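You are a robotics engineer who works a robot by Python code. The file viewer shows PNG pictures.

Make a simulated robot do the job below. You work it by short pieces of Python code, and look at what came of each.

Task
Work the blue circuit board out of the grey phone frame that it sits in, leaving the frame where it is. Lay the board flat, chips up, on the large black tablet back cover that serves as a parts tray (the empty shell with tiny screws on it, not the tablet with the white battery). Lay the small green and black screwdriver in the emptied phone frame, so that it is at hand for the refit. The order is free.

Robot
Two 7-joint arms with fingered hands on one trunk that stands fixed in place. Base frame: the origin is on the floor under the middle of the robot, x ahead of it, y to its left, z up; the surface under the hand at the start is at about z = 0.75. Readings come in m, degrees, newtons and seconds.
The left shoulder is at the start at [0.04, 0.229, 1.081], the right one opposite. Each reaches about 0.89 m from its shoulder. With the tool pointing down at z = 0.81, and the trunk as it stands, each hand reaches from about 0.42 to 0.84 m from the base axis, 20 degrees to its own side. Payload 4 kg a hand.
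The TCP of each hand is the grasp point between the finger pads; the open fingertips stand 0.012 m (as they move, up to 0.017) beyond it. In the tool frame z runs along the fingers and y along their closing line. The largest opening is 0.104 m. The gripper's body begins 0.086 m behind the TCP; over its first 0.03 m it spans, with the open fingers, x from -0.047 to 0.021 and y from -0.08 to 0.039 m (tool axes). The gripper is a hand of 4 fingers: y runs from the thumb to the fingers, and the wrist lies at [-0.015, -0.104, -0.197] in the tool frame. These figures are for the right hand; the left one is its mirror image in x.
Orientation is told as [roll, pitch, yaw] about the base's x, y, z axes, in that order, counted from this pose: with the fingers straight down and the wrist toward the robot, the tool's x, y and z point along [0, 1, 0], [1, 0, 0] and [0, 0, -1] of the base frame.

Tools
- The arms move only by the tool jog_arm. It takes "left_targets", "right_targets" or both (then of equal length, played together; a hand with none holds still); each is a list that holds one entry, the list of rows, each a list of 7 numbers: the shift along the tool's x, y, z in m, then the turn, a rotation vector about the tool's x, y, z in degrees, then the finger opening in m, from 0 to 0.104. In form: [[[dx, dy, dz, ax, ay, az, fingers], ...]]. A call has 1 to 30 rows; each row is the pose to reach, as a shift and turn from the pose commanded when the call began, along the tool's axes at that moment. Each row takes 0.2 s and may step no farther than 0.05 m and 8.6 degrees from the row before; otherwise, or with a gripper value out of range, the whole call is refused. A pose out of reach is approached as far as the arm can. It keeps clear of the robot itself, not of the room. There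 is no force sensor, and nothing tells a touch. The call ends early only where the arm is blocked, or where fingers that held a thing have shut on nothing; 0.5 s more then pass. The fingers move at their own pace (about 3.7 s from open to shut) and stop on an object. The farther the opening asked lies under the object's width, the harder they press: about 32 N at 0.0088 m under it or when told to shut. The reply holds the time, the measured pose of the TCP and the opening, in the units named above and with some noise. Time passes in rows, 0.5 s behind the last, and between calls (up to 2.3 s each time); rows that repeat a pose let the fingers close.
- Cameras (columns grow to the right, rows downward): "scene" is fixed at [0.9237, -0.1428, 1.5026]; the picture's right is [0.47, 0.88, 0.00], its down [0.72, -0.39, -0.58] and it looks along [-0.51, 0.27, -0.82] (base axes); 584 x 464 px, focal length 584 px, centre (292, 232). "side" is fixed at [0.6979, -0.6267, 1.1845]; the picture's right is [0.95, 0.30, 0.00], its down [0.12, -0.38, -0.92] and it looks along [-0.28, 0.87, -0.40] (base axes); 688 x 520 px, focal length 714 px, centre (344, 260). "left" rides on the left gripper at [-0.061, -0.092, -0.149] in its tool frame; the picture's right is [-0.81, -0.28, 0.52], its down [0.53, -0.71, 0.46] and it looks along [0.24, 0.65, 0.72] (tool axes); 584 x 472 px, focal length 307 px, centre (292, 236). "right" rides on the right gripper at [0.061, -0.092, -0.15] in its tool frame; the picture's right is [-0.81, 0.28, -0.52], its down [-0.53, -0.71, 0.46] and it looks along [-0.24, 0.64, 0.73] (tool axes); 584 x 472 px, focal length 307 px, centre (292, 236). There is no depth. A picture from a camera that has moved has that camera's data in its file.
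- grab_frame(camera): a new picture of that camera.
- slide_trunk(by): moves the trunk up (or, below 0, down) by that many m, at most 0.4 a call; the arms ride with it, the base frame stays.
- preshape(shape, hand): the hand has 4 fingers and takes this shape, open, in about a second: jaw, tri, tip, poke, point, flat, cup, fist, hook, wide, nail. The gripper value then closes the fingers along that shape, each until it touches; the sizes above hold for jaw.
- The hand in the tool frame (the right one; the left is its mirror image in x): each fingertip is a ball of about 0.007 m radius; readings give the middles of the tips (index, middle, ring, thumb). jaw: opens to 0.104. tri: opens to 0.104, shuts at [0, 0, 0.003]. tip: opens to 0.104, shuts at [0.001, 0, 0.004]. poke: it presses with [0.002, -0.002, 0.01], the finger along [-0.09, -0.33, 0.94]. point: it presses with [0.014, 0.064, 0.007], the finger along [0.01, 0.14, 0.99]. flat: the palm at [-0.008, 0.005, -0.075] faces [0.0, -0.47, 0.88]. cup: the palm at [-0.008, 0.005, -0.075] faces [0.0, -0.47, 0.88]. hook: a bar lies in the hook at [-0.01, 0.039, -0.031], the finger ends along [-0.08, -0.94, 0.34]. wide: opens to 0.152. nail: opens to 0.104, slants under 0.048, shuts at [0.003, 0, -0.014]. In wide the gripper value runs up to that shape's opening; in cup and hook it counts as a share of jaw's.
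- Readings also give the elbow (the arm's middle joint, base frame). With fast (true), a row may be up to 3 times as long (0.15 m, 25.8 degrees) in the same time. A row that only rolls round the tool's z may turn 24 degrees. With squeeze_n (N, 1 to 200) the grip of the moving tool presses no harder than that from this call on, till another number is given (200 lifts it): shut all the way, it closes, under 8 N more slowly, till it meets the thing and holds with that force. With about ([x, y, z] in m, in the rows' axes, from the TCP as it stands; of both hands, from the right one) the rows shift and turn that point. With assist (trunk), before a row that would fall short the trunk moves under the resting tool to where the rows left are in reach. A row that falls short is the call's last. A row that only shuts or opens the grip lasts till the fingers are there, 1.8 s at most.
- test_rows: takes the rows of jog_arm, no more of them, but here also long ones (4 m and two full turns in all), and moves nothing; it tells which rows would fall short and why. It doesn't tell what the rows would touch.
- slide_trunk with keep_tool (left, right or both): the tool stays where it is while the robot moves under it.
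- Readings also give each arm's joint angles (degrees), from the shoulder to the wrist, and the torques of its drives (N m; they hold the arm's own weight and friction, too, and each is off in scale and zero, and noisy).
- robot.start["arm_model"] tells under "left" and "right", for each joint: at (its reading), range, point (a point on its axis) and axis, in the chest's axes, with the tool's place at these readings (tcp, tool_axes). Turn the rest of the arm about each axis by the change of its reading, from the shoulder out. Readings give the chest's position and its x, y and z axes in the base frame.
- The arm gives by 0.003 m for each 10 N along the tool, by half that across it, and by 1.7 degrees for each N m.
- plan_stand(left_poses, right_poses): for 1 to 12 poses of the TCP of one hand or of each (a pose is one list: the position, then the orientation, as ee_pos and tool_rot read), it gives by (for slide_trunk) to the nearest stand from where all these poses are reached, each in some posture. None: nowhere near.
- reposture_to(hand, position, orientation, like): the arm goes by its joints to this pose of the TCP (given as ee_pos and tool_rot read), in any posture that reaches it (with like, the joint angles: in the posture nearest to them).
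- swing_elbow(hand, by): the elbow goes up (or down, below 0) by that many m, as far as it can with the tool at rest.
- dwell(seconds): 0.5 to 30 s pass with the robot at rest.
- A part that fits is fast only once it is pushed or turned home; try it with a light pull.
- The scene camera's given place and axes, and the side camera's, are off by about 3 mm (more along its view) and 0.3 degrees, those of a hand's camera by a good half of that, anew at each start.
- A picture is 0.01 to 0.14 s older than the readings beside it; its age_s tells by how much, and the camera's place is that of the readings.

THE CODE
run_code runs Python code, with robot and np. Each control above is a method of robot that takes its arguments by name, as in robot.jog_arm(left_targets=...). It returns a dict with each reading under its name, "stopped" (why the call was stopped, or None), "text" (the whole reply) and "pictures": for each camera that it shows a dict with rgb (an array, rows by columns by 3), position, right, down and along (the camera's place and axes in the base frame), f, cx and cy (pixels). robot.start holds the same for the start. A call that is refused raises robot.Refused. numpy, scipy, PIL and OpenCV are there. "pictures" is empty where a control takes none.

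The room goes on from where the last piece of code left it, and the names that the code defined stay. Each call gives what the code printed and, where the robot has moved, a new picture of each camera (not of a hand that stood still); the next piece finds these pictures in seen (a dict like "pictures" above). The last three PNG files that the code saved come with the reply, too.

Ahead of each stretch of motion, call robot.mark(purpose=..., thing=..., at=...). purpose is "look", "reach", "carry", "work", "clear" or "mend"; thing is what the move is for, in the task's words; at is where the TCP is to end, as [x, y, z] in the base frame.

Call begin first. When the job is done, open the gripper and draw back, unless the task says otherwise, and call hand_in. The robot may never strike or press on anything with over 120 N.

Request:
begin()

```text
The code runs in /workdir/runs/start0.
clock: 0.0
left_ee_pos: [0.5163, 0.2836, 0.921]
left_tool_rot: [0.2, 0.1, 0.0]
left_finger_gap: 0.1036
left_shape: jaw
left_fingertips: [[-0.0057, 0.0576, 0.0028], [0.011, 0.0587, 0.0043], [0.0279, 0.0598, 0.0001], [-0.0001, -0.0579, 0.0016]]
left_joint angles: [44.8, 49.7, -23.8, 123.4, 49.1, -101.1, 40.4]
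left_joint torques: [13.55, 6.9, 6.53, 2.27, -0.34, 0.45, 0.23]
left_elbow: [0.2228, 0.4848, 0.9355]
right_ee_pos: [0.488, -0.1871, 0.9621]
right_tool_rot: [-0.1, 0.1, -0.1]
right_finger_gap: 0.1039
right_shape: jaw
right_fingertips: [[0.0061, 0.0581, 0.0037], [-0.011, 0.0584, 0.0039], [-0.0281, 0.0589, -0.0004], [-0.0004, -0.059, 0.0021]]
right_joint angles: [86.7, 53.6, -69.6, 129.1, 63.2, -93.8, 70.2]
right_joint torques: [15.84, 0.58, 7.36, -0.4, -0.63, 0.28, -0.03]
right_elbow: [0.2657, -0.4916, 1.0791]
trunk travel left (down, up): [-0.286, 0.221]
chest position: [0.0147, -0.0004, 1.0818]
chest axes: [[0.9999, -0.0002, -0.0135], [0.0002, 1.0, 0.0], [0.0135, 0.0, 0.9999]]
at 0 s; pictures: scene, right, left, side
```

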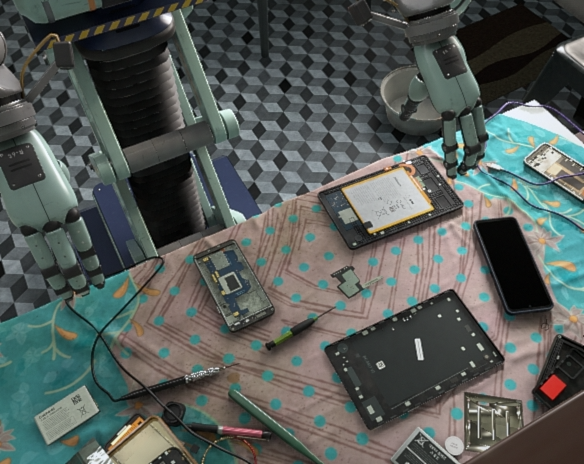

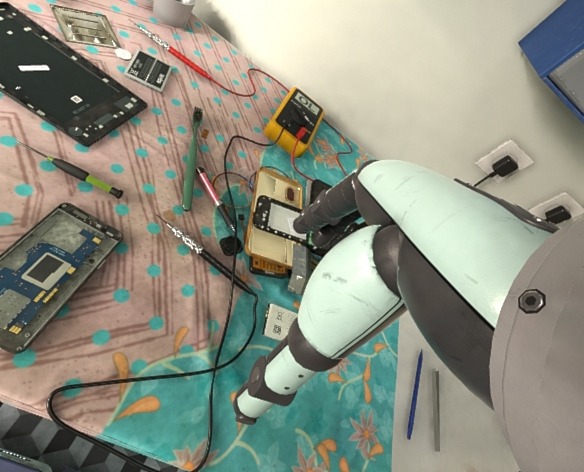

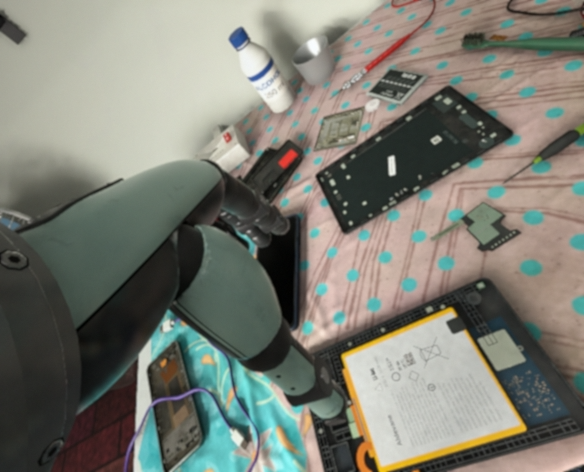

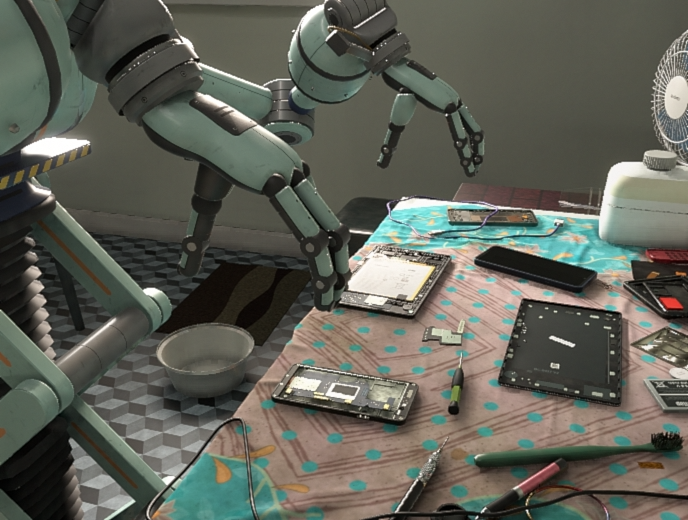

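```python
from PIL import Image
import cv2
P=robot.start['pictures']
print(robot.start.keys())
for k,v in P.items():
    print(k,{a:(b if a!='rgb' else b.shape) for a,b in v.items()})
def crop(p,box,s,name):
    im=Image.fromarray(p['rgb'].astype(np.uint8)).crop(box)
    im=im.resize((im.width*s,im.height*s),Image.BICUBIC); im.save(name)
crop(P['scene'],(180,225,350,365),6,'a.png')
crop(P['side'],(260,340,480,440),5,'b.png')
crop(P['right'],(0,130,160,360),5,'c.png')
print(robot.start['arm_model'])
```

```text
dict_keys(['stopped', 'text', 'clock', 'left_ee_pos', 'left_tool_rot', 'left_finger_gap', 'left_shape', 'left_fingertips', 'left_joint angles', 'left_joint torques', 'left_elbow', 'right_ee_pos', 'right_tool_rot', 'right_finger_gap', 'right_shape', 'right_fingertips', 'right_joint angles', 'right_joint torques', 'right_elbow', 'trunk travel left (down, up)', 'chest position', 'chest axes', 'pictures', 'arm_model'])
scene {'position': array([ 0.9237, -0.1428,  1.5026]), 'right': array([0.4737, 0.8807, 0.    ]), 'down': array([ 0.7196, -0.387 , -0.5766]), 'along': array([-0.5078,  0.2731, -0.817 ]), 'f': 584.3, 'cx': 292.0, 'cy': 232.0, 'age_s': 0.042, 'rgb': (464, 584, 3)}
right {'position': array([ 0.3954, -0.1249,  1.1136]), 'right': array([ 0.2747, -0.8103,  0.5175]), 'down': array([-0.7138, -0.5325, -0.4549]), 'along': array([ 0.6443, -0.2445, -0.7247]), 'f': 306.7, 'cx': 292.0, 'cy': 236.0, 'age_s': 0.042, 'rgb': (472, 584, 3)}
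left {'position': array([0.4262, 0.2216, 1.069 ]), 'right': array([-0.2757, -0.8086, -0.5197]), 'down': array([-0.7136,  0.5344, -0.4529]), 'along': array([ 0.644 ,  0.2459, -0.7244]), 'f': 306.7, 'cx': 292.0, 'cy': 236.0, 'age_s': 0.026, 'rgb': (472, 584, 3)}
side {'position': array([ 0.6979, -0.6267,  1.1845]), 'right': array([0.9524, 0.3049, 0.    ]), 'down': array([ 0.1204, -0.3762, -0.9187]), 'along': array([-0.2801,  0.8749, -0.395 ]), 'f': 714.3, 'cx': 344.0, 'cy': 260.0, 'age_s': 0.022, 'rgb': (520, 688, 3)}
{'left': {'at': [44.8, 49.75, -23.8, 123.37, 49.13, -101.13, 40.4], 'range': [[-66.0, 170.0], [-23.0, 147.0], [-147.0, 147.0], [2.0, 144.0], [-164.0, 164.0], [-115.0, 115.0], [-172.0, 172.0]], 'point': [[0.0254, 0.1579, 0.0007], [0.0254, 0.2289, 0.0007], [0.0731, 0.3078, -0.046], [0.2105, 0.4839, -0.1418], [0.2836, 0.4346, -0.0839], [0.3833, 0.2978, 0.0479], [0.4175, 0.2979, 0.0048]], 'axis': [[0.0, -1.0, 0.0], [0.7, 0.0, 0.7142], [-0.4615, -0.7632, 0.4523], [0.2163, -0.5912, -0.777], [-0.4647, 0.6375, -0.6145], [-0.5077, -0.7604, -0.405], [-0.6221, -0.0015, 0.7829]], 'slides': [False, False, False, False, False, False, False], 'tcp': [0.4927, 0.2832, -0.1466], 'tool_axes': [[0.0004, 1.0, 0.0023], [0.9997, -0.0004, 0.0257], [0.0257, 0.0023, -0.9997]]}, 'right': {'at': [86.67, 53.64, -69.56, 129.12, 63.24, -93.84, 70.25], 'range': [[-66.0, 170.0], [-23.0, 147.0], [-147.0, 147.0], [2.0, 144.0], [-164.0, 164.0], [-115.0, 115.0], [-172.0, 172.0]], 'point': [[0.0254, -0.1579, 0.0007], [0.0254, -0.2289, 0.0007], [0.0866, -0.3121, -0.002], [0.2528, -0.4895, 0.0012], [0.3041, -0.403, 0.033], [0.352, -0.2015, 0.089], [0.3863, -0.2016, 0.046]], 'axis': [[0.0, -1.0, 0.0], [-0.0446, 0.0, -0.999], [0.5923, -0.8053, -0.0265], [-0.2392, -0.2071, 0.9486], [0.2233, 0.9391, 0.2613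], [0.736, -0.3382, 0.5864], [0.6227, -0.0017, -0.7825]], 'slides': [False, False, False, False, False, False, False], 'tcp': [0.4616, -0.1869, -0.1054], 'tool_axes': [[0.0012, 1.0, -0.0012], [0.9997, -0.0012, 0.0264], [0.0264, -0.0012, -0.9997]]}}
at 0 s; pictures: a.png, b.png, c.png
```

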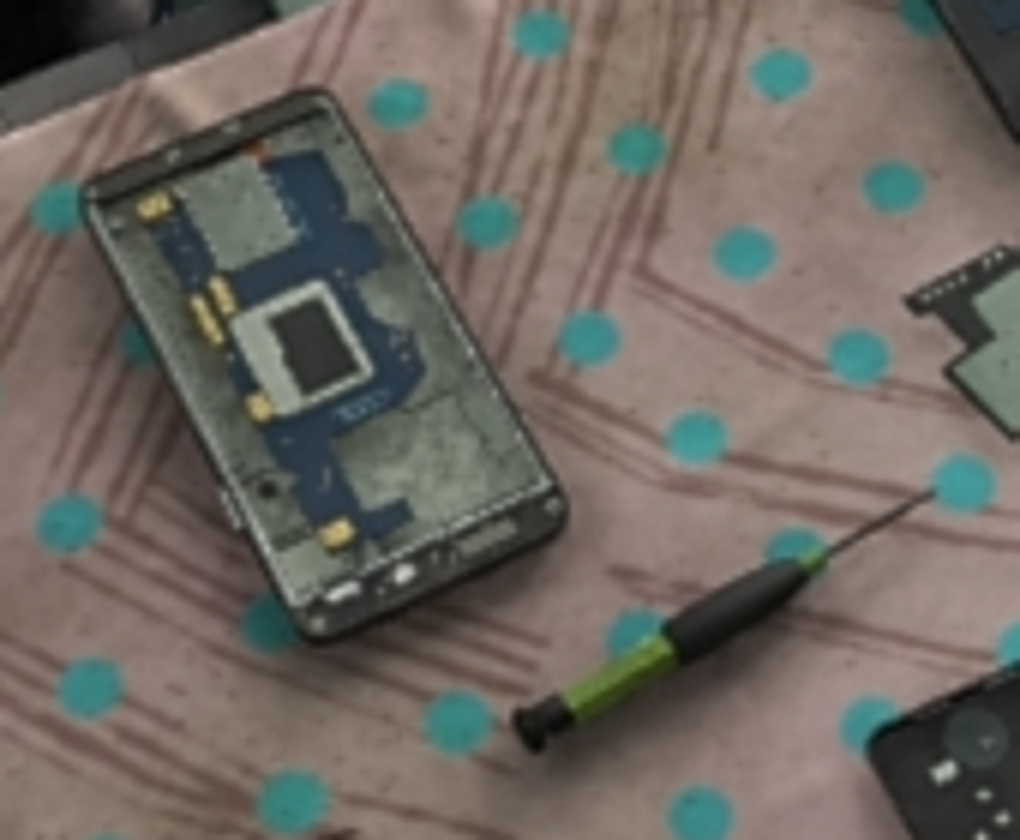

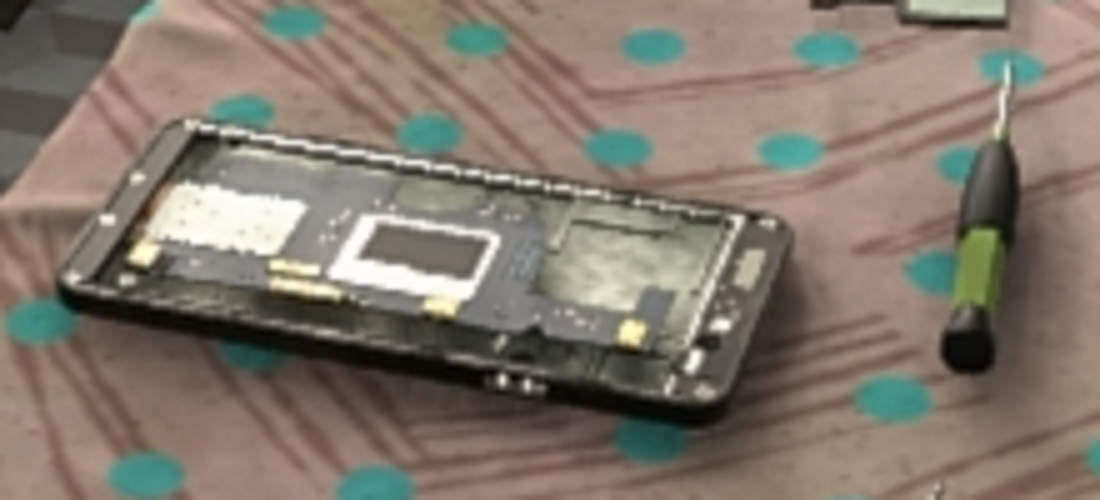

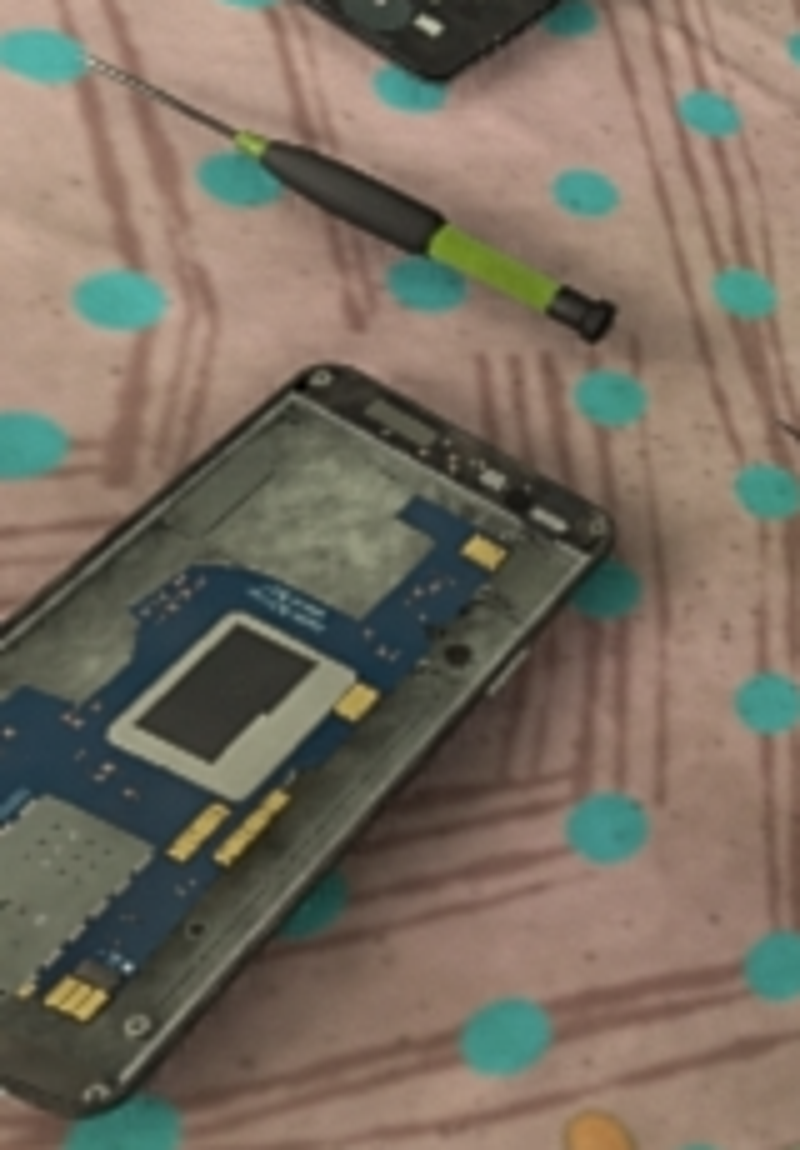

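```python
def avg(cam,n=8):
    fs=[robot.grab_frame(camera=cam)['pictures'][cam] for _ in range(n)]
    p=dict(fs[0]); p['rgb']=np.mean([f['rgb'].astype(float) for f in fs],0)
    for k in ['position','right','down','along']:
        p[k]=np.mean([f[k] for f in fs],0)
    return p
A={c:avg(c) for c in ['scene','side','right','left']}
def ray(p,u,v):
    d=p['along']+p['right']*(u-p['cx'])/p['f']+p['down']*(v-p['cy'])/p['f']
    return np.array(p['position']),d/np.linalg.norm(d)
def onz(p,u,v,z):
    o,d=ray(p,u,v); return o+d*(z-o[2])/d[2]
def proj(p,X):
    X=np.asarray(X)-p['position']
    w=X@p['along']
    return np.stack([p['cx']+p['f']*(X@p['right'])/w,p['cy']+p['f']*(X@p['down'])/w],-1)
def tri(obs):
    M=np.zeros((3,3));b=np.zeros(3);rs=[]
    for p,u,v in obs:
        o,d=ray(p,u,v);Q=np.eye(3)-np.outer(d,d);M+=Q;b+=Q@o;rs.append((Q,o))
    X=np.linalg.solve(M,b)
    return X,[round(float(np.linalg.norm(Q@(X-o))*1000),1) for Q,o in rs]
np.set_printoptions(precision=4,suppress=True)
S=lambda x,y:(A['scene'],180+x/6,225+y/6)
D=lambda x,y:(A['side'],260+x/5,340+y/5)
Rr=lambda x,y:(A['right'],x/5,130+y/5)
for n,o in dict(gold1=[S(336,532),D(632,332),Rr(484,552)],gold2=[S(260,406),D(441,305),Rr(355,701)],gold3=[S(154,207),D(144,254),Rr(76,996)],
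  dot_tip=[S(962,483),D(1010,68),Rr(42,55)],dot1=[S(696,437),D(791,151),Rr(119,299)],dot2=[S(457,721),D(893,399),Rr(610,398)],dot3=[S(68,522),D(147,475),Rr(607,828)],
  dot4=[S(90,686),D(376,490),Rr(607,828)],dot5=[S(68,522),D(147,475),Rr(506,1036)],
  scr=[S(318,625),D(704,391),Rr(598,526)],scr2=[S(553,508),D(768,223),Rr(320,377)]).items():
    print(n,*tri(o))
```

```text
gold1 [ 0.5506 -0.0336  0.7595] [2.6, 2.7, 3.5]
gold2 [ 0.5105 -0.0351  0.7586] [2.4, 2.5, 3.4]
gold3 [ 0.4448 -0.0348  0.7576] [2.2, 2.1, 3.3]
dot_tip [0.606  0.1067 0.7515] [1.9, 2.6, 3.0]
dot1 [0.5645 0.0562 0.7512] [2.1, 2.6, 3.1]
dot2 [ 0.6038 -0.0283  0.7511] [2.6, 2.7, 3.4]
dot3 [ 0.4978 -0.0926  0.7532] [15.3, 25.3, 12.5]
dot4 [ 0.5248 -0.0897  0.7371] [20.8, 16.3, 8.3]
dot5 [ 0.4781 -0.0884  0.7305] [20.4, 16.4, 11.5]
scr [ 0.5694 -0.0473  0.7583] [2.4, 2.3, 3.4]
scr2 [0.5682 0.0154 0.7581] [1.8, 2.5, 3.1]
at 0 s; pictures: none, as the robot has not moved
```

```python
def ortho(p,x0,x1,y0,y1,z,res):
    # image: columns = +x , rows = -y (top view)
    xs=np.arange(x0,x1,res); ys=np.arange(y1,y0,-res)
    X,Y=np.meshgrid(xs,ys)
    uv=proj(p,np.stack([X,Y,np.full_like(X,z)],-1)).astype(np.float32)
    return cv2.remap(p['rgb'].astype(np.float32),uv[...,0]-0.5,uv[...,1]-0.5,cv2.INTER_CUBIC).clip(0,255).astype(np.uint8)
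def grid(im,x0,x1,y0,y1,res,step=0.01):
    im=im.copy(); ov=im.copy()
    for x in np.arange(np.ceil(x0/step-1e-6)*step,x1,step):
        c=int(round((x-x0)/res)); cv2.line(ov,(c,0),(c,im.shape[0]),(255,255,0),1)
    for y in np.arange(np.ceil(y0/step-1e-6)*step,y1,step):
        r=int(round((y1-y)/res)); cv2.line(ov,(0,r),(im.shape[1],r),(255,255,0),1)
    im=cv2.addWeighted(im,0.8,ov,0.2,0)
    for x in np.arange(np.ceil(x0/step-1e-6)*step,x1,step):
        c=int(round((x-x0)/res)); cv2.putText(im,'%d'%round(x*1000),(c-12,12),0,0.38,(255,255,255),1)
    for y in np.arange(np.ceil(y0/step-1e-6)*step,y1,step):
        r=int(round((y1-y)/res)); cv2.putText(im,'%d'%round(y*1000),(0,r+4),0,0.38,(255,255,255),1)
    return im
def oview(p,box,z,res,step=0.01):
    return grid(ortho(p,*box,z,res),*box,res,step)
box=(0.38,0.86,-0.2,0.32)
ims=[oview(A[c],box,0.751,0.0007,0.05) for c in A]
Image.fromarray(np.vstack([np.hstack(ims[:2]),np.hstack(ims[2:])])).save('a.png')
```

```text
at 0 s; pictures: a.png
```

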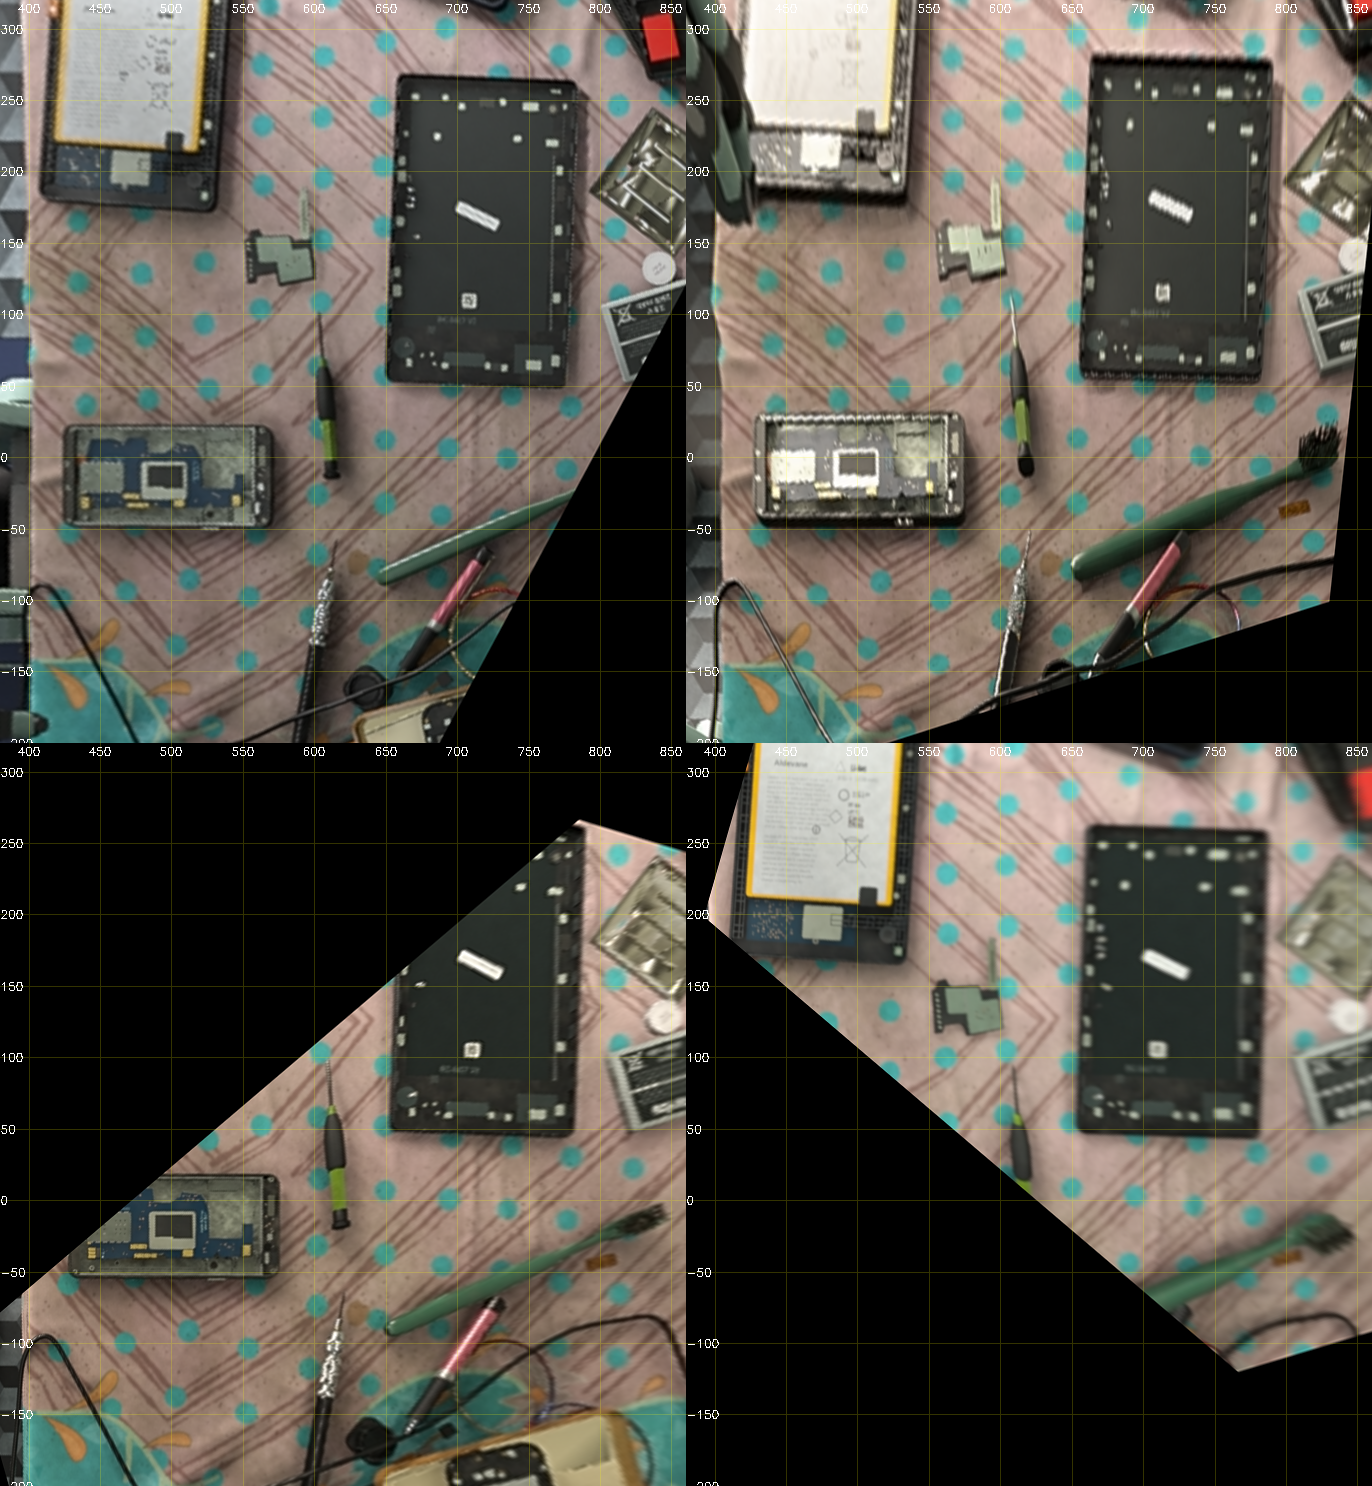

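```python
from scipy.spatial.transform import Rotation as Rot
from scipy.optimize import least_squares
from scipy import ndimage as ndi
def dots(p,box=(0.40,0.86,-0.2,0.32),z=0.751,res=0.0005):
    im=ortho(p,*box,z,res).astype(float)
    s=(im[...,1]-im[...,0])/(im[...,1]+im[...,0]+10)
    m=(s>0.09)&(im[...,1]>70)&(im[...,2]>0.7*im[...,1])
    lab,n=ndi.label(m); out=[]
    for i in range(1,n+1):
        r,c=np.nonzero(lab==i)
        d=2*np.sqrt(len(r)/np.pi)*res
        if not 0.012<d<0.02: continue
        ev=np.linalg.eigvalsh(np.cov(r,c))
        if ev[1]/ev[0]>1.35: continue
        if len(r)/(4*np.pi*np.sqrt(ev[0]*ev[1]))<0.985: continue
        X=np.array([box[0]+c.mean()*res,box[3]-r.mean()*res,z])
        out.append((X,proj(p,X),d))
    return out
DT={c:dots(A[c]) for c in A}
print({c:len(v) for c,v in DT.items()})
pts=[];obs=[]
for c in DT:
    for X,uv,d in DT[c]:
        j=[i for i,q in enumerate(pts) if np.linalg.norm(q-X)<0.014]
        if j: j=j[0]
        else: pts.append(X); j=len(pts)-1
        obs.append((c,j,uv))
cams=list(A)
def adj(p,d):
    q=dict(p); R=Rot.from_rotvec(d[3:]).as_matrix()
    q['position']=p['position']+d[:3]
    for k in ['right','down','along']: q[k]=R@p[k]
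    return q
def resid(x):
    C={c:adj(A[c],x[6*i:6*i+6]) for i,c in enumerate(cams)}
    z=x[24]; Q=x[25:].reshape(-1,2)
    r=[(proj(C[c],[*Q[j],z])-uv)/0.3 for c,j,uv in obs]
    for i,c in enumerate(cams):
        s=1 if c in('scene','side') else 0.55
        r.append(x[6*i:6*i+3]/(0.003*s)); r.append(x[6*i+3:6*i+6]/(np.radians(0.3)*s))
    return np.concatenate(r)
x0=np.concatenate([np.zeros(24),[0.751],np.array(pts)[:,:2].ravel()])
sol=least_squares(resid,x0,loss='soft_l1',f_scale=2,x_scale=0.001)
print(sol.x[:24].reshape(4,6),sol.x[24],np.sqrt(np.mean(sol.fun[:-24]**2))*0.3)
B={c:adj(A[c],sol.x[6*i:6*i+6]) for i,c in enumerate(cams)}
ZT=sol.x[24]; DOTS=sol.x[25:].reshape(-1,2)
S=lambda x,y:(B['scene'],180+x/6,225+y/6)
D=lambda x,y:(B['side'],260+x/5,340+y/5)
Rr=lambda x,y:(B['right'],x/5,130+y/5)
for n,o in dict(gold1=[S(336,532),D(632,332),Rr(484,552)],gold2=[S(260,406),D(441,305),Rr(355,701)],gold3=[S(154,207),D(144,254),Rr(76,996)],
  dot_tip=[S(962,483),D(1010,68),Rr(42,55)],dot1=[S(696,437),D(791,151),Rr(119,299)],
  scr=[S(318,625),D(704,391),Rr(598,526)],scr2=[S(553,508),D(768,223),Rr(320,377)],hole=[S(267,489),D(522,346),Rr(457,655)]).items():
    print(n,*tri(o))
box=(0.415,0.585,-0.06,0.035)
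ims=[oview(B[c],box,0.757,0.00015) for c in ['scene','side','right']]
for n,i in zip('abc',ims): Image.fromarray(i).save(n+'.png')
```

```text
{'scene': 45, 'side': 46, 'right': 28, 'left': 29}
[[ 0.0016 -0.0015  0.0022 -0.0026  0.0005  0.0043]
 [-0.0027  0.0012  0.     -0.0047  0.0037  0.0008]
 [ 0.0007  0.0004 -0.0007  0.0008 -0.0001  0.0024]
 [-0.0004 -0.0003  0.      0.0006 -0.0015 -0.0029]] 0.7510639813927328 0.07666737577079316
gold1 [ 0.5489 -0.0361  0.7596] [0.1, 0.1, 0.1]
gold2 [ 0.5089 -0.0378  0.759 ] [0.1, 0.1, 0.2]
gold3 [ 0.4435 -0.0378  0.7583] [0.1, 0.3, 0.4]
dot_tip [0.6037 0.1042 0.7511] [0.1, 0.2, 0.3]
dot1 [0.5625 0.0535 0.7512] [0.2, 0.2, 0.3]
scr [ 0.5677 -0.0497  0.7583] [0.3, 0.4, 0.2]
scr2 [0.5663 0.0128 0.7581] [0.5, 0.1, 0.4]
hole [ 0.5283 -0.0452  0.7568] [0.8, 0.8, 0.8]
at 0 s; pictures: a.png, b.png, c.png
```

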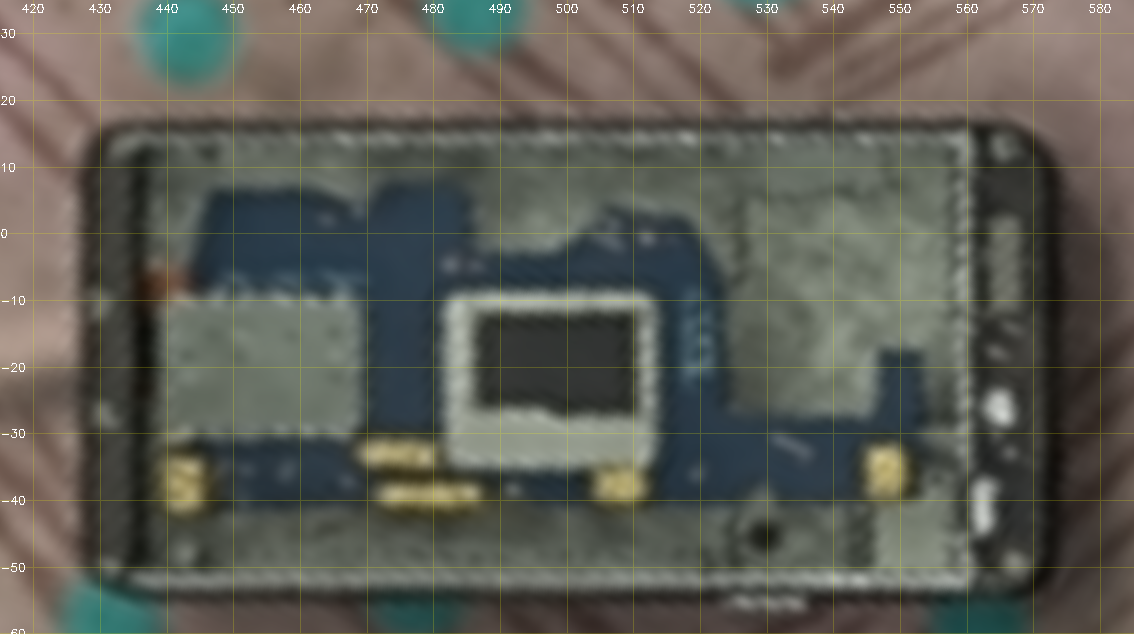

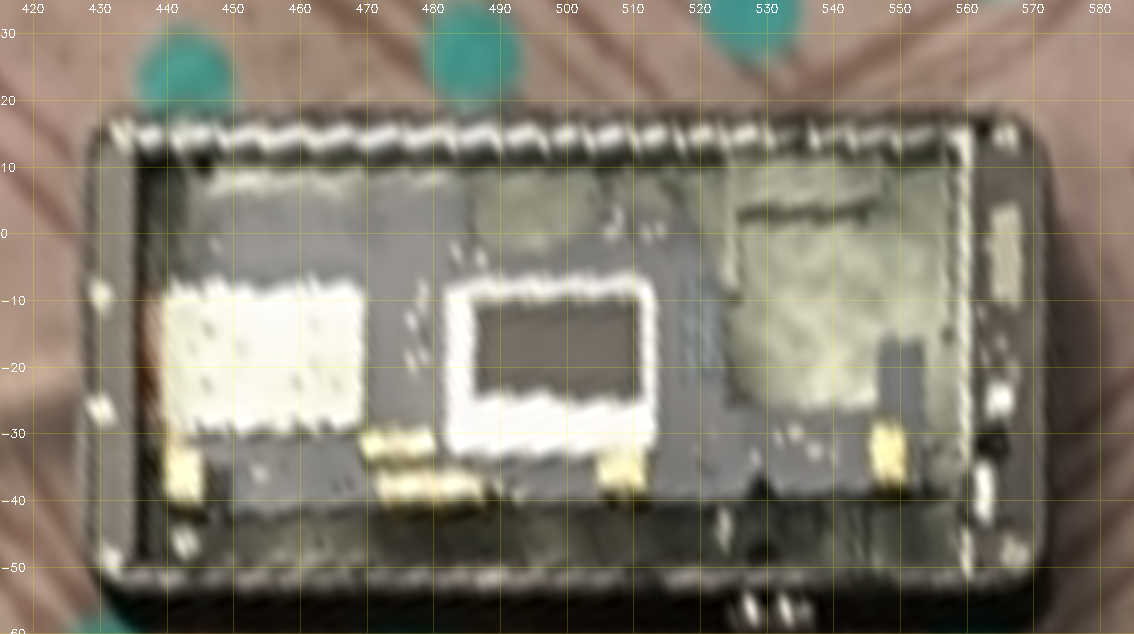

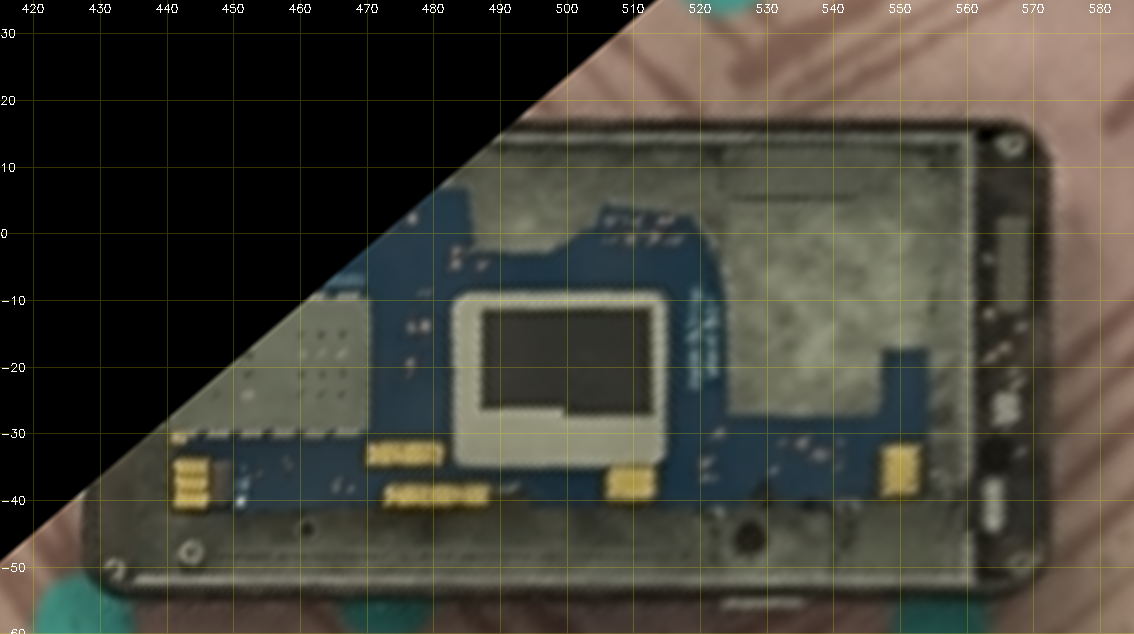

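```python
box=(0.64,0.80,0.035,0.28)
ims=[oview(B[c],box,0.753,0.0003,0.02) for c in ['scene','side','left']]
Image.fromarray(np.hstack(ims)).save('a.png')
box=(0.58,0.65,-0.035,0.12)
ims=[oview(B[c],box,0.7565,0.0002,0.01) for c in ['scene','side','right','left']]
Image.fromarray(np.hstack(ims)).save('b.png')
print(robot.plan_stand(left_poses=[[0.493,-0.022,0.76,0,0,-90],[0.72,0.16,0.76,0,0,0]],right_poses=[[0.612,0.03,0.76,0,0,5],[0.49,-0.02,0.76,0,0,80]])['text'])
import inspect
print([m for m in dir(robot) if not m.startswith('_')])
```

```text
by: -0.1
['Refused', 'start']
at 0 s; pictures: scene, side, a.png, b.png
```

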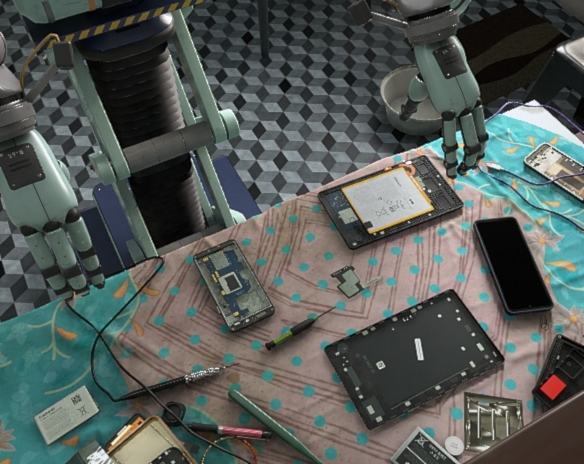

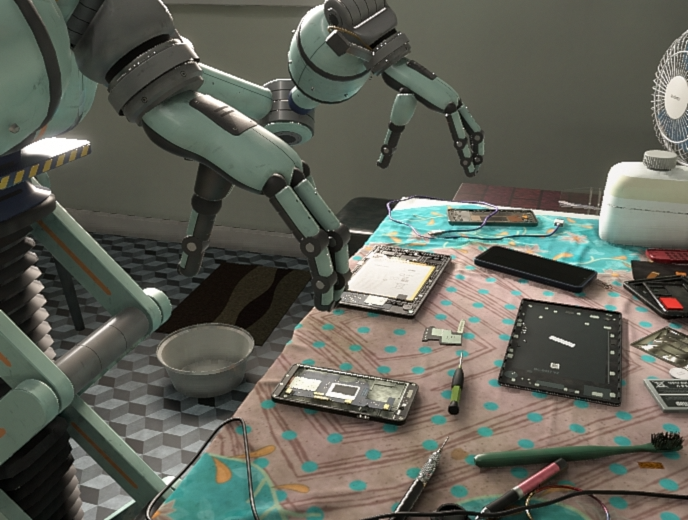

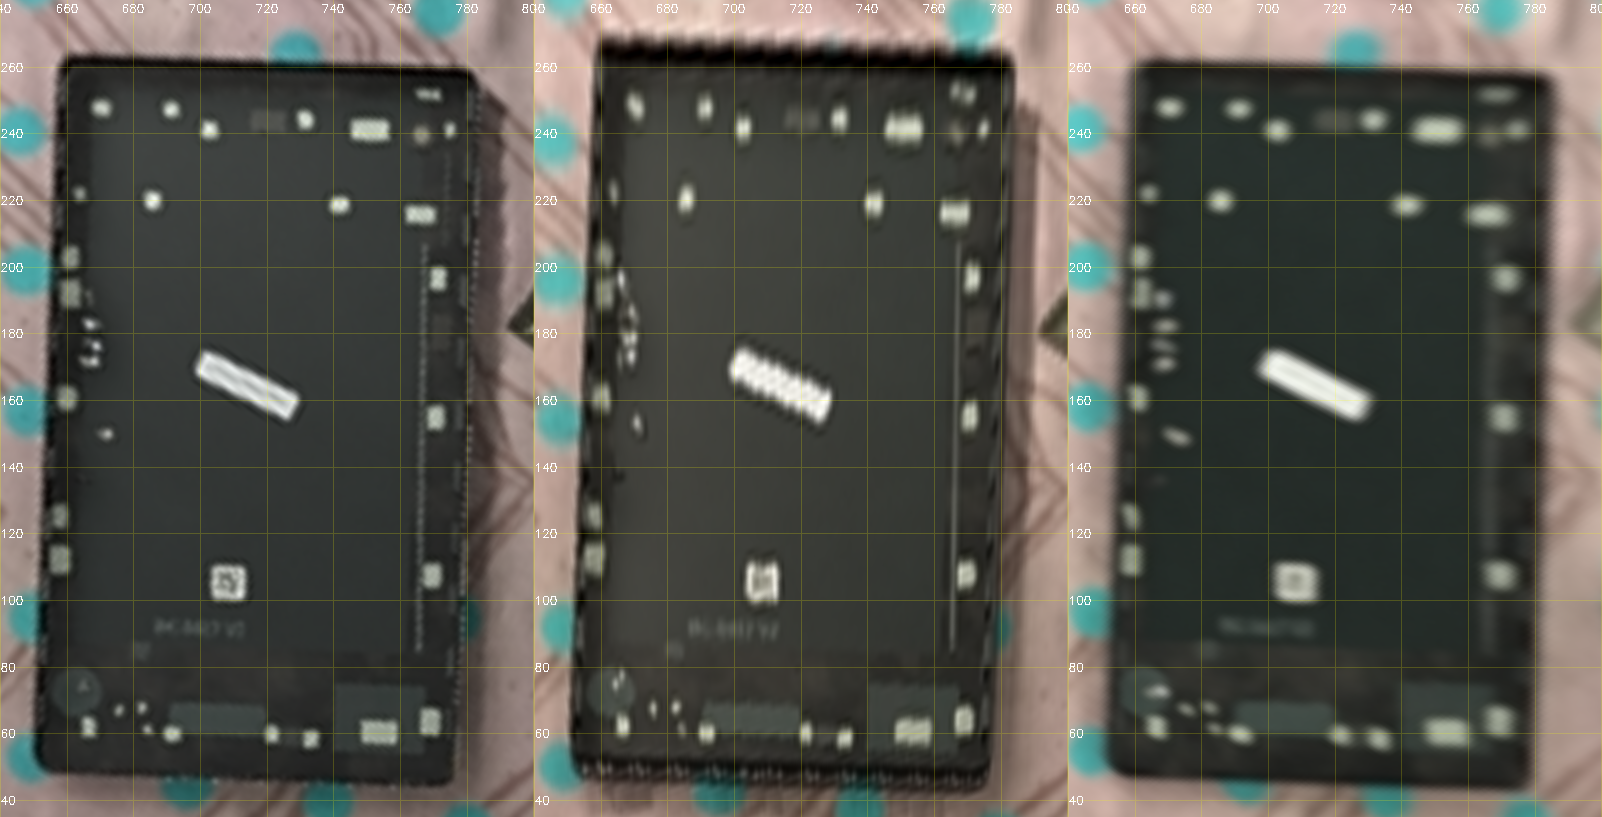

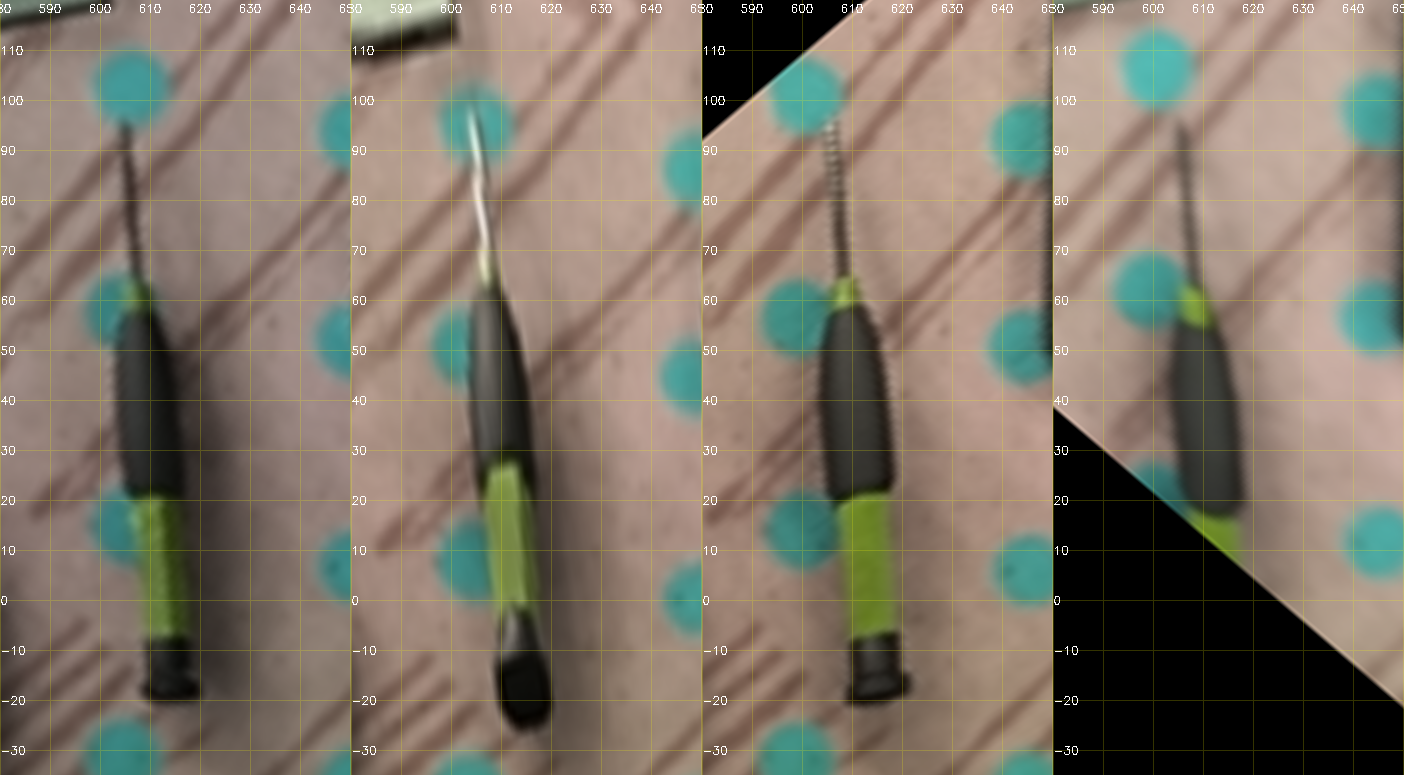

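```python
R0=np.array([[0,1,0],[1,0,0],[0,0,-1.]]).T
def Rm(rpy): return Rot.from_euler('xyz',rpy,degrees=True).as_matrix()@R0
def rpy_of(R): return Rot.from_matrix(R@R0.T).as_euler('xyz',degrees=True)
def read(n=6):
    rs=[robot.grab_frame(camera='side') for _ in range(n)]
    return rs
r=robot.grab_frame(camera='side'); print(r.keys()); print(r['text'])
CMD={h:(np.array(robot.start[h+'_ee_pos']),Rm([0,0,0])) for h in ['left','right']}
def row(h,p,R,g,base=None):
    p0,Rc=base or CMD[h]
    return [*map(float,Rc.T@(np.array(p)-p0)),*map(float,Rot.from_matrix(Rc.T@R).as_rotvec(degrees=True)),float(g)]
def test(h,poses):
    rows=[row(h,p[:3],Rm(p[3:6]),0.05) for p in poses]
    print(h,robot.test_rows(**{h+'_targets':[rows]})['text'])
test('left',[[0.493,-0.022,0.82,0,0,-90],[0.493,-0.022,0.755,0,0,-90],[0.493,-0.022,0.82,0,0,-90],[0.72,0.16,0.81,0,0,0],[0.72,0.16,0.755,0,0,0]])
test('right',[[0.612,0.03,0.82,0,0,5],[0.612,0.03,0.755,0,0,5],[0.612,0.03,0.82,0,0,5],[0.49,-0.02,0.82,0,0,80],[0.49,-0.02,0.755,0,0,80]])
test('right',[[0.493,-0.022,0.82,0,0,90],[0.493,-0.022,0.755,0,0,90],[0.493,-0.022,0.82,0,0,90],[0.72,0.14,0.81,0,0,30],[0.72,0.14,0.755,0,0,30]])
test('left',[[0.612,0.03,0.82,0,0,5],[0.612,0.03,0.755,0,0,5],[0.612,0.03,0.82,0,0,5],[0.49,-0.02,0.82,0,0,-70],[0.49,-0.02,0.755,0,0,-70]])
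```

```text
dict_keys(['stopped', 'text', 'taken', 'pictures'])
taken
left every row is in reach
left fingertips at the last pose, as now bent (base frame): [[0.778, 0.154, 0.752], [0.779, 0.171, 0.751], [0.78, 0.188, 0.755], [0.661, 0.16, 0.753]]
right every row is in reach
right fingertips at the last pose, as now bent (base frame): [[0.493, 0.038, 0.753], [0.51, 0.036, 0.752], [0.527, 0.033, 0.756], [0.478, -0.078, 0.754]]
right right hand would fall short: row 4, 5 (row 4: joint 2 at its end (1 is at the shoulder); short by 0.01 m and 2.0 degrees; no clear posture reaches the last pose from here; with assist the robot looks for a place from which the rows are in reach)
right fingertips at the last pose, as now bent (base frame): [[0.766, 0.173, 0.752], [0.776, 0.159, 0.752], [0.784, 0.145, 0.756], [0.668, 0.11, 0.754]]
left every row is in reach
left fingertips at the last pose, as now bent (base frame): [[0.504, -0.076, 0.751], [0.52, -0.072, 0.75], [0.536, -0.067, 0.754], [0.47, 0.036, 0.752]]
at 0 s; pictures: scene, side
```

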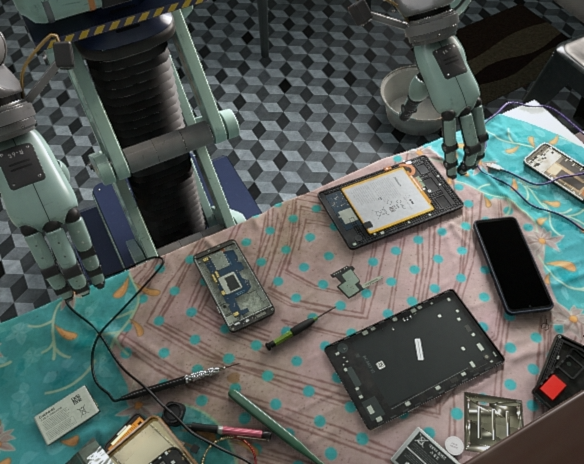

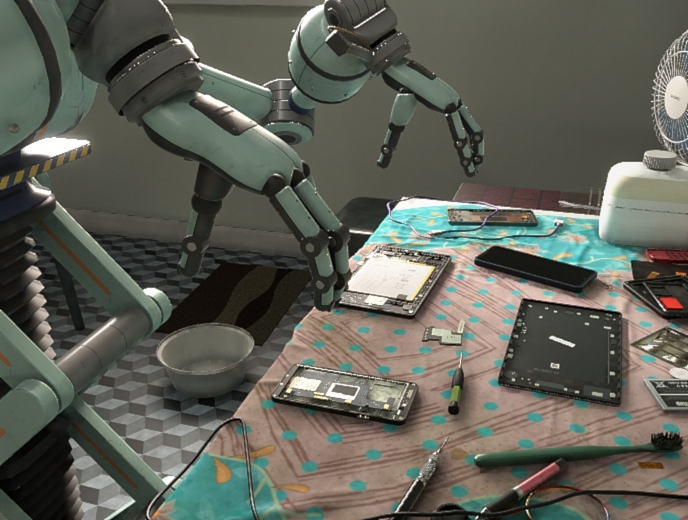

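```python
from scipy.spatial.transform import Slerp
from scipy.interpolate import BSpline
LAST={}
def show(r,hs=('left','right')):
    print('stopped:',r['stopped'],'clock',r.get('clock'))
    for h in hs:
        print(h,r[h+'_ee_pos'],r[h+'_tool_rot'],'gap',r[h+'_finger_gap'],r[h+'_shape'])
        T=np.array(r[h+'_fingertips']); print('  tips tool',T.tolist())
        print('  tips base',(np.array(r[h+'_ee_pos'])+T@Rm(r[h+'_tool_rot']).T).round(4).tolist())
        print('  q',r[h+'_joint angles'],'tau',r[h+'_joint torques'])
def bez(ctrl,t):
    c=[np.array(x,float) for x in ctrl]
    while len(c)>1: c=[a*(1-t)+b*t for a,b in zip(c,c[1:])]
    return c[0]
def path(h,ctrl,rpy,g,n,rot_span=(0,1),ease=True):
    p0,Rc=CMD[h]; R1=Rm(rpy); sl=Slerp([0,1],Rot.from_matrix([Rc,R1])); out=[]
    for i in range(1,n+1):
        t=i/n; s=(0.35*t+0.65*(0.5-0.5*np.cos(np.pi*t))) if ease else t
        a=np.clip((s-rot_span[0])/(rot_span[1]-rot_span[0]),0,1)
        out.append((bez([p0]+list(ctrl),s),sl(a).as_matrix(),g))
    return out
def steps(h,ps):
    q=[CMD[h]]+[(p,R) for p,R,g in ps]
    return max(np.linalg.norm(a[0]-b[0]) for a,b in zip(q,q[1:])),max(np.degrees(Rot.from_matrix(a[1].T@b[1]).magnitude()) for a,b in zip(q,q[1:]))
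def play(left=None,right=None,**kw):
    global LAST
    args={}
    for h,ps in (('left',left),('right',right)):
        if ps: args[h+'_targets']=[[row(h,*x) for x in ps]]
    r=robot.jog_arm(**args,**kw)
    for h,ps in (('left',left),('right',right)):
        if ps:
            if r['stopped']: CMD[h]=(np.array(r[h+'_ee_pos']),Rm(r[h+'_tool_rot']))
            else: CMD[h]=(np.array(ps[-1][0]),ps[-1][1])
    LAST=r; show(r,[h for h,ps in (('left',left),('right',right)) if ps])
    if r['stopped']: print(r['text'])
    return r
robot.mark(purpose='reach',thing='blue circuit board',at=[0.495,-0.022,0.785])
r=robot.preshape(shape='nail',hand='left'); show(r,['left'])
ps=path('left',[[0.50,0.05,0.90],[0.495,-0.022,0.85],[0.495,-0.022,0.785]],[0,0,-90],0.044,17)
print(steps('left',ps))
r=play(left=ps); print(r['text'])
```

```text
stopped: None clock 0.9
left [0.5164, 0.2831, 0.9211] [0.3, 0.1, 0.0] gap 0.1029 nail
  tips tool [[-0.0011, 0.0584, 0.0025], [0.009, -0.0035, -0.0417], [0.0244, -0.0083, -0.0504], [-0.0001, -0.0579, 0.0016]]
  tips base [[0.5748, 0.282, 0.9185], [0.513, 0.2919, 0.9629], [0.5082, 0.3072, 0.9716], [0.4585, 0.283, 0.9196]]
  q [44.9, 49.6, -23.9, 123.3, 49.1, -101.3, 40.4] tau [13.64, 7.06, 6.44, 2.22, -0.33, 0.43, 0.22]
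(np.float64(0.0342796112537264), np.float64(7.25064020507375))
stopped: None clock 5.3
left [0.4933, -0.0217, 0.7838] [0.0, 0.0, -90.1] gap 0.0438 nail
  tips tool [[-0.0015, 0.0294, -0.014], [0.01, -0.0036, -0.0473], [0.0249, -0.0067, -0.0569], [-0.0007, -0.0302, -0.015]]
  tips base [[0.4917, -0.0511, 0.7978], [0.5033, -0.0181, 0.8311], [0.5182, -0.015, 0.8407], [0.4927, 0.0085, 0.7988]]
  q [50.7, 18.8, -51.3, 95.9, 71.7, -80.7, -31.6] tau [16.95, 0.27, 6.65, 4.98, 0.42, 0.44, 0.25]
clock: 5.3
left_ee_pos: [0.4933, -0.0217, 0.7838]
left_tool_rot: [0.0, 0.0, -90.1]
left_finger_gap: 0.0438
left_shape: nail
left_fingertips: [[-0.0015, 0.0294, -0.014], [0.01, -0.0036, -0.0473], [0.0249, -0.0067, -0.0569], [-0.0007, -0.0302, -0.015]]
left_joint angles: [50.7, 18.8, -51.3, 95.9, 71.7, -80.7, -31.6]
left_joint torques: [16.95, 0.27, 6.65, 4.98, 0.42, 0.44, 0.25]
left_elbow: [0.3098, 0.3201, 0.8854]
right_ee_pos: [0.4877, -0.1867, 0.9626]
right_tool_rot: [-0.1, 0.2, -0.1]
right_finger_gap: 0.1039
right_shape: jaw
right_fingertips: [[0.0061, 0.0581, 0.0037], [-0.011, 0.0584, 0.0039], [-0.0281, 0.0589, -0.0004], [-0.0004, -0.059, 0.0021]]
right_joint angles: [86.7, 53.7, -69.5, 129.1, 63.3, -93.8, 70.1]
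right_joint torques: [15.63, 0.38, 7.62, -0.58, -0.58, 0.28, -0.04]
right_elbow: [0.2657, -0.4916, 1.0791]
left joints allow a turn about the tool's z of: [140.0, -110.0]
trunk travel left (down, up): [-0.286, 0.221]
chest position: [0.0148, -0.0004, 1.0819]
chest axes: [[0.9999, -0.0001, -0.0136], [0.0001, 1.0, 0.0], [0.0136, 0.0, 0.9999]]
at 5 s; pictures: scene, left, side
```

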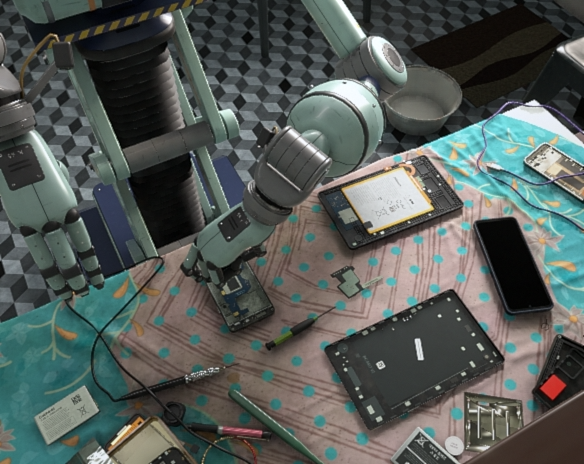

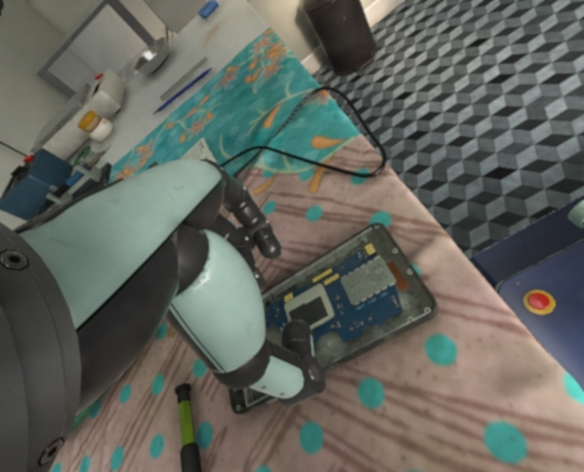

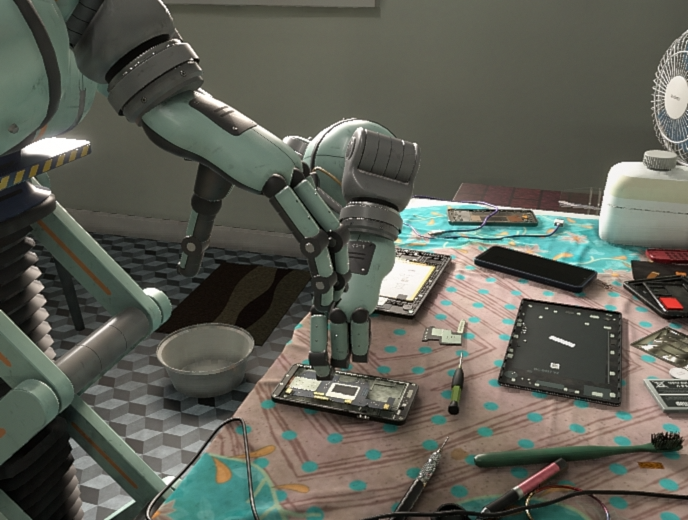

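```python
DX={c:sol.x[6*i:6*i+6] for i,c in enumerate(cams)}
def cal(c,n=6,R=None):
    p=avg(c,n); d=DX[c]
    if c in('left','right'):
        M=np.array([p[k] for k in('right','down','along')]).T@np.array([A[c][k] for k in('right','down','along')])
        d=np.concatenate([M@d[:3],M@d[3:]])
    return adj(p,d),p
C1={};C1raw={}
for c in cams: C1[c],C1raw[c]=cal(c)
def tipsb(r,h): return np.array(r[h+'_ee_pos'])+np.array(r[h+'_fingertips'])@Rm(r[h+'_tool_rot']).T
def cropm(p,box,s,pts=(),rad=0.007,gam=1.0):
    im=Image.fromarray((255*(np.clip(p['rgb'],0,255)/255.)**gam).astype(np.uint8)).crop(box)
    im=np.array(im.resize((im.width*s,im.height*s),Image.BICUBIC))
    for X in pts:
        uv=proj(p,X); rr=p['f']*rad/((np.array(X)-p['position'])@p['along'])
        cv2.circle(im,(int((uv[0]-box[0])*s),int((uv[1]-box[1])*s)),int(rr*s),(255,0,0),1)
    return im
T=tipsb(LAST,'left')[[0,3]]
Image.fromarray(cropm(C1['left'],(215,190,450,420),5,T,gam=0.8)).save('a.png')
Image.fromarray(cropm(C1['right'],(0,130,160,360),5,T,gam=0.8)).save('b.png')
Image.fromarray(cropm(C1['side'],(260,300,430,430),6,T,gam=0.8)).save('c.png')
for X,uv,d in dots(C1['left'],z=ZT):
    j=np.argmin(np.linalg.norm(DOTS-X[:2],axis=1)); print(X[:2],(X[:2]-DOTS[j])*1000)
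```

```text
[0.437 0.073] [ 0.0966 -1.0838]
[0.5261 0.0417] [ 0.7263 -1.3359]
[0.4835 0.0344] [ 0.5305 -1.5797]
[0.4395 0.0302] [ 0.1528 -1.3823]
[0.651  0.0062] [ 1.8139 -1.7269]
[0.6957 0.0004] [ 2.0177 -1.6996]
[ 0.6506 -0.0383] [ 1.513 -1.733]
[ 0.6917 -0.0471] [ 2.7791 -2.5137]
[ 0.4683 -0.1012] [ 0.4069 -2.302 ]
[ 0.5039 -0.1393] [ 0.8407 -2.7193]
at 5 s; pictures: a.png, b.png, c.png
```

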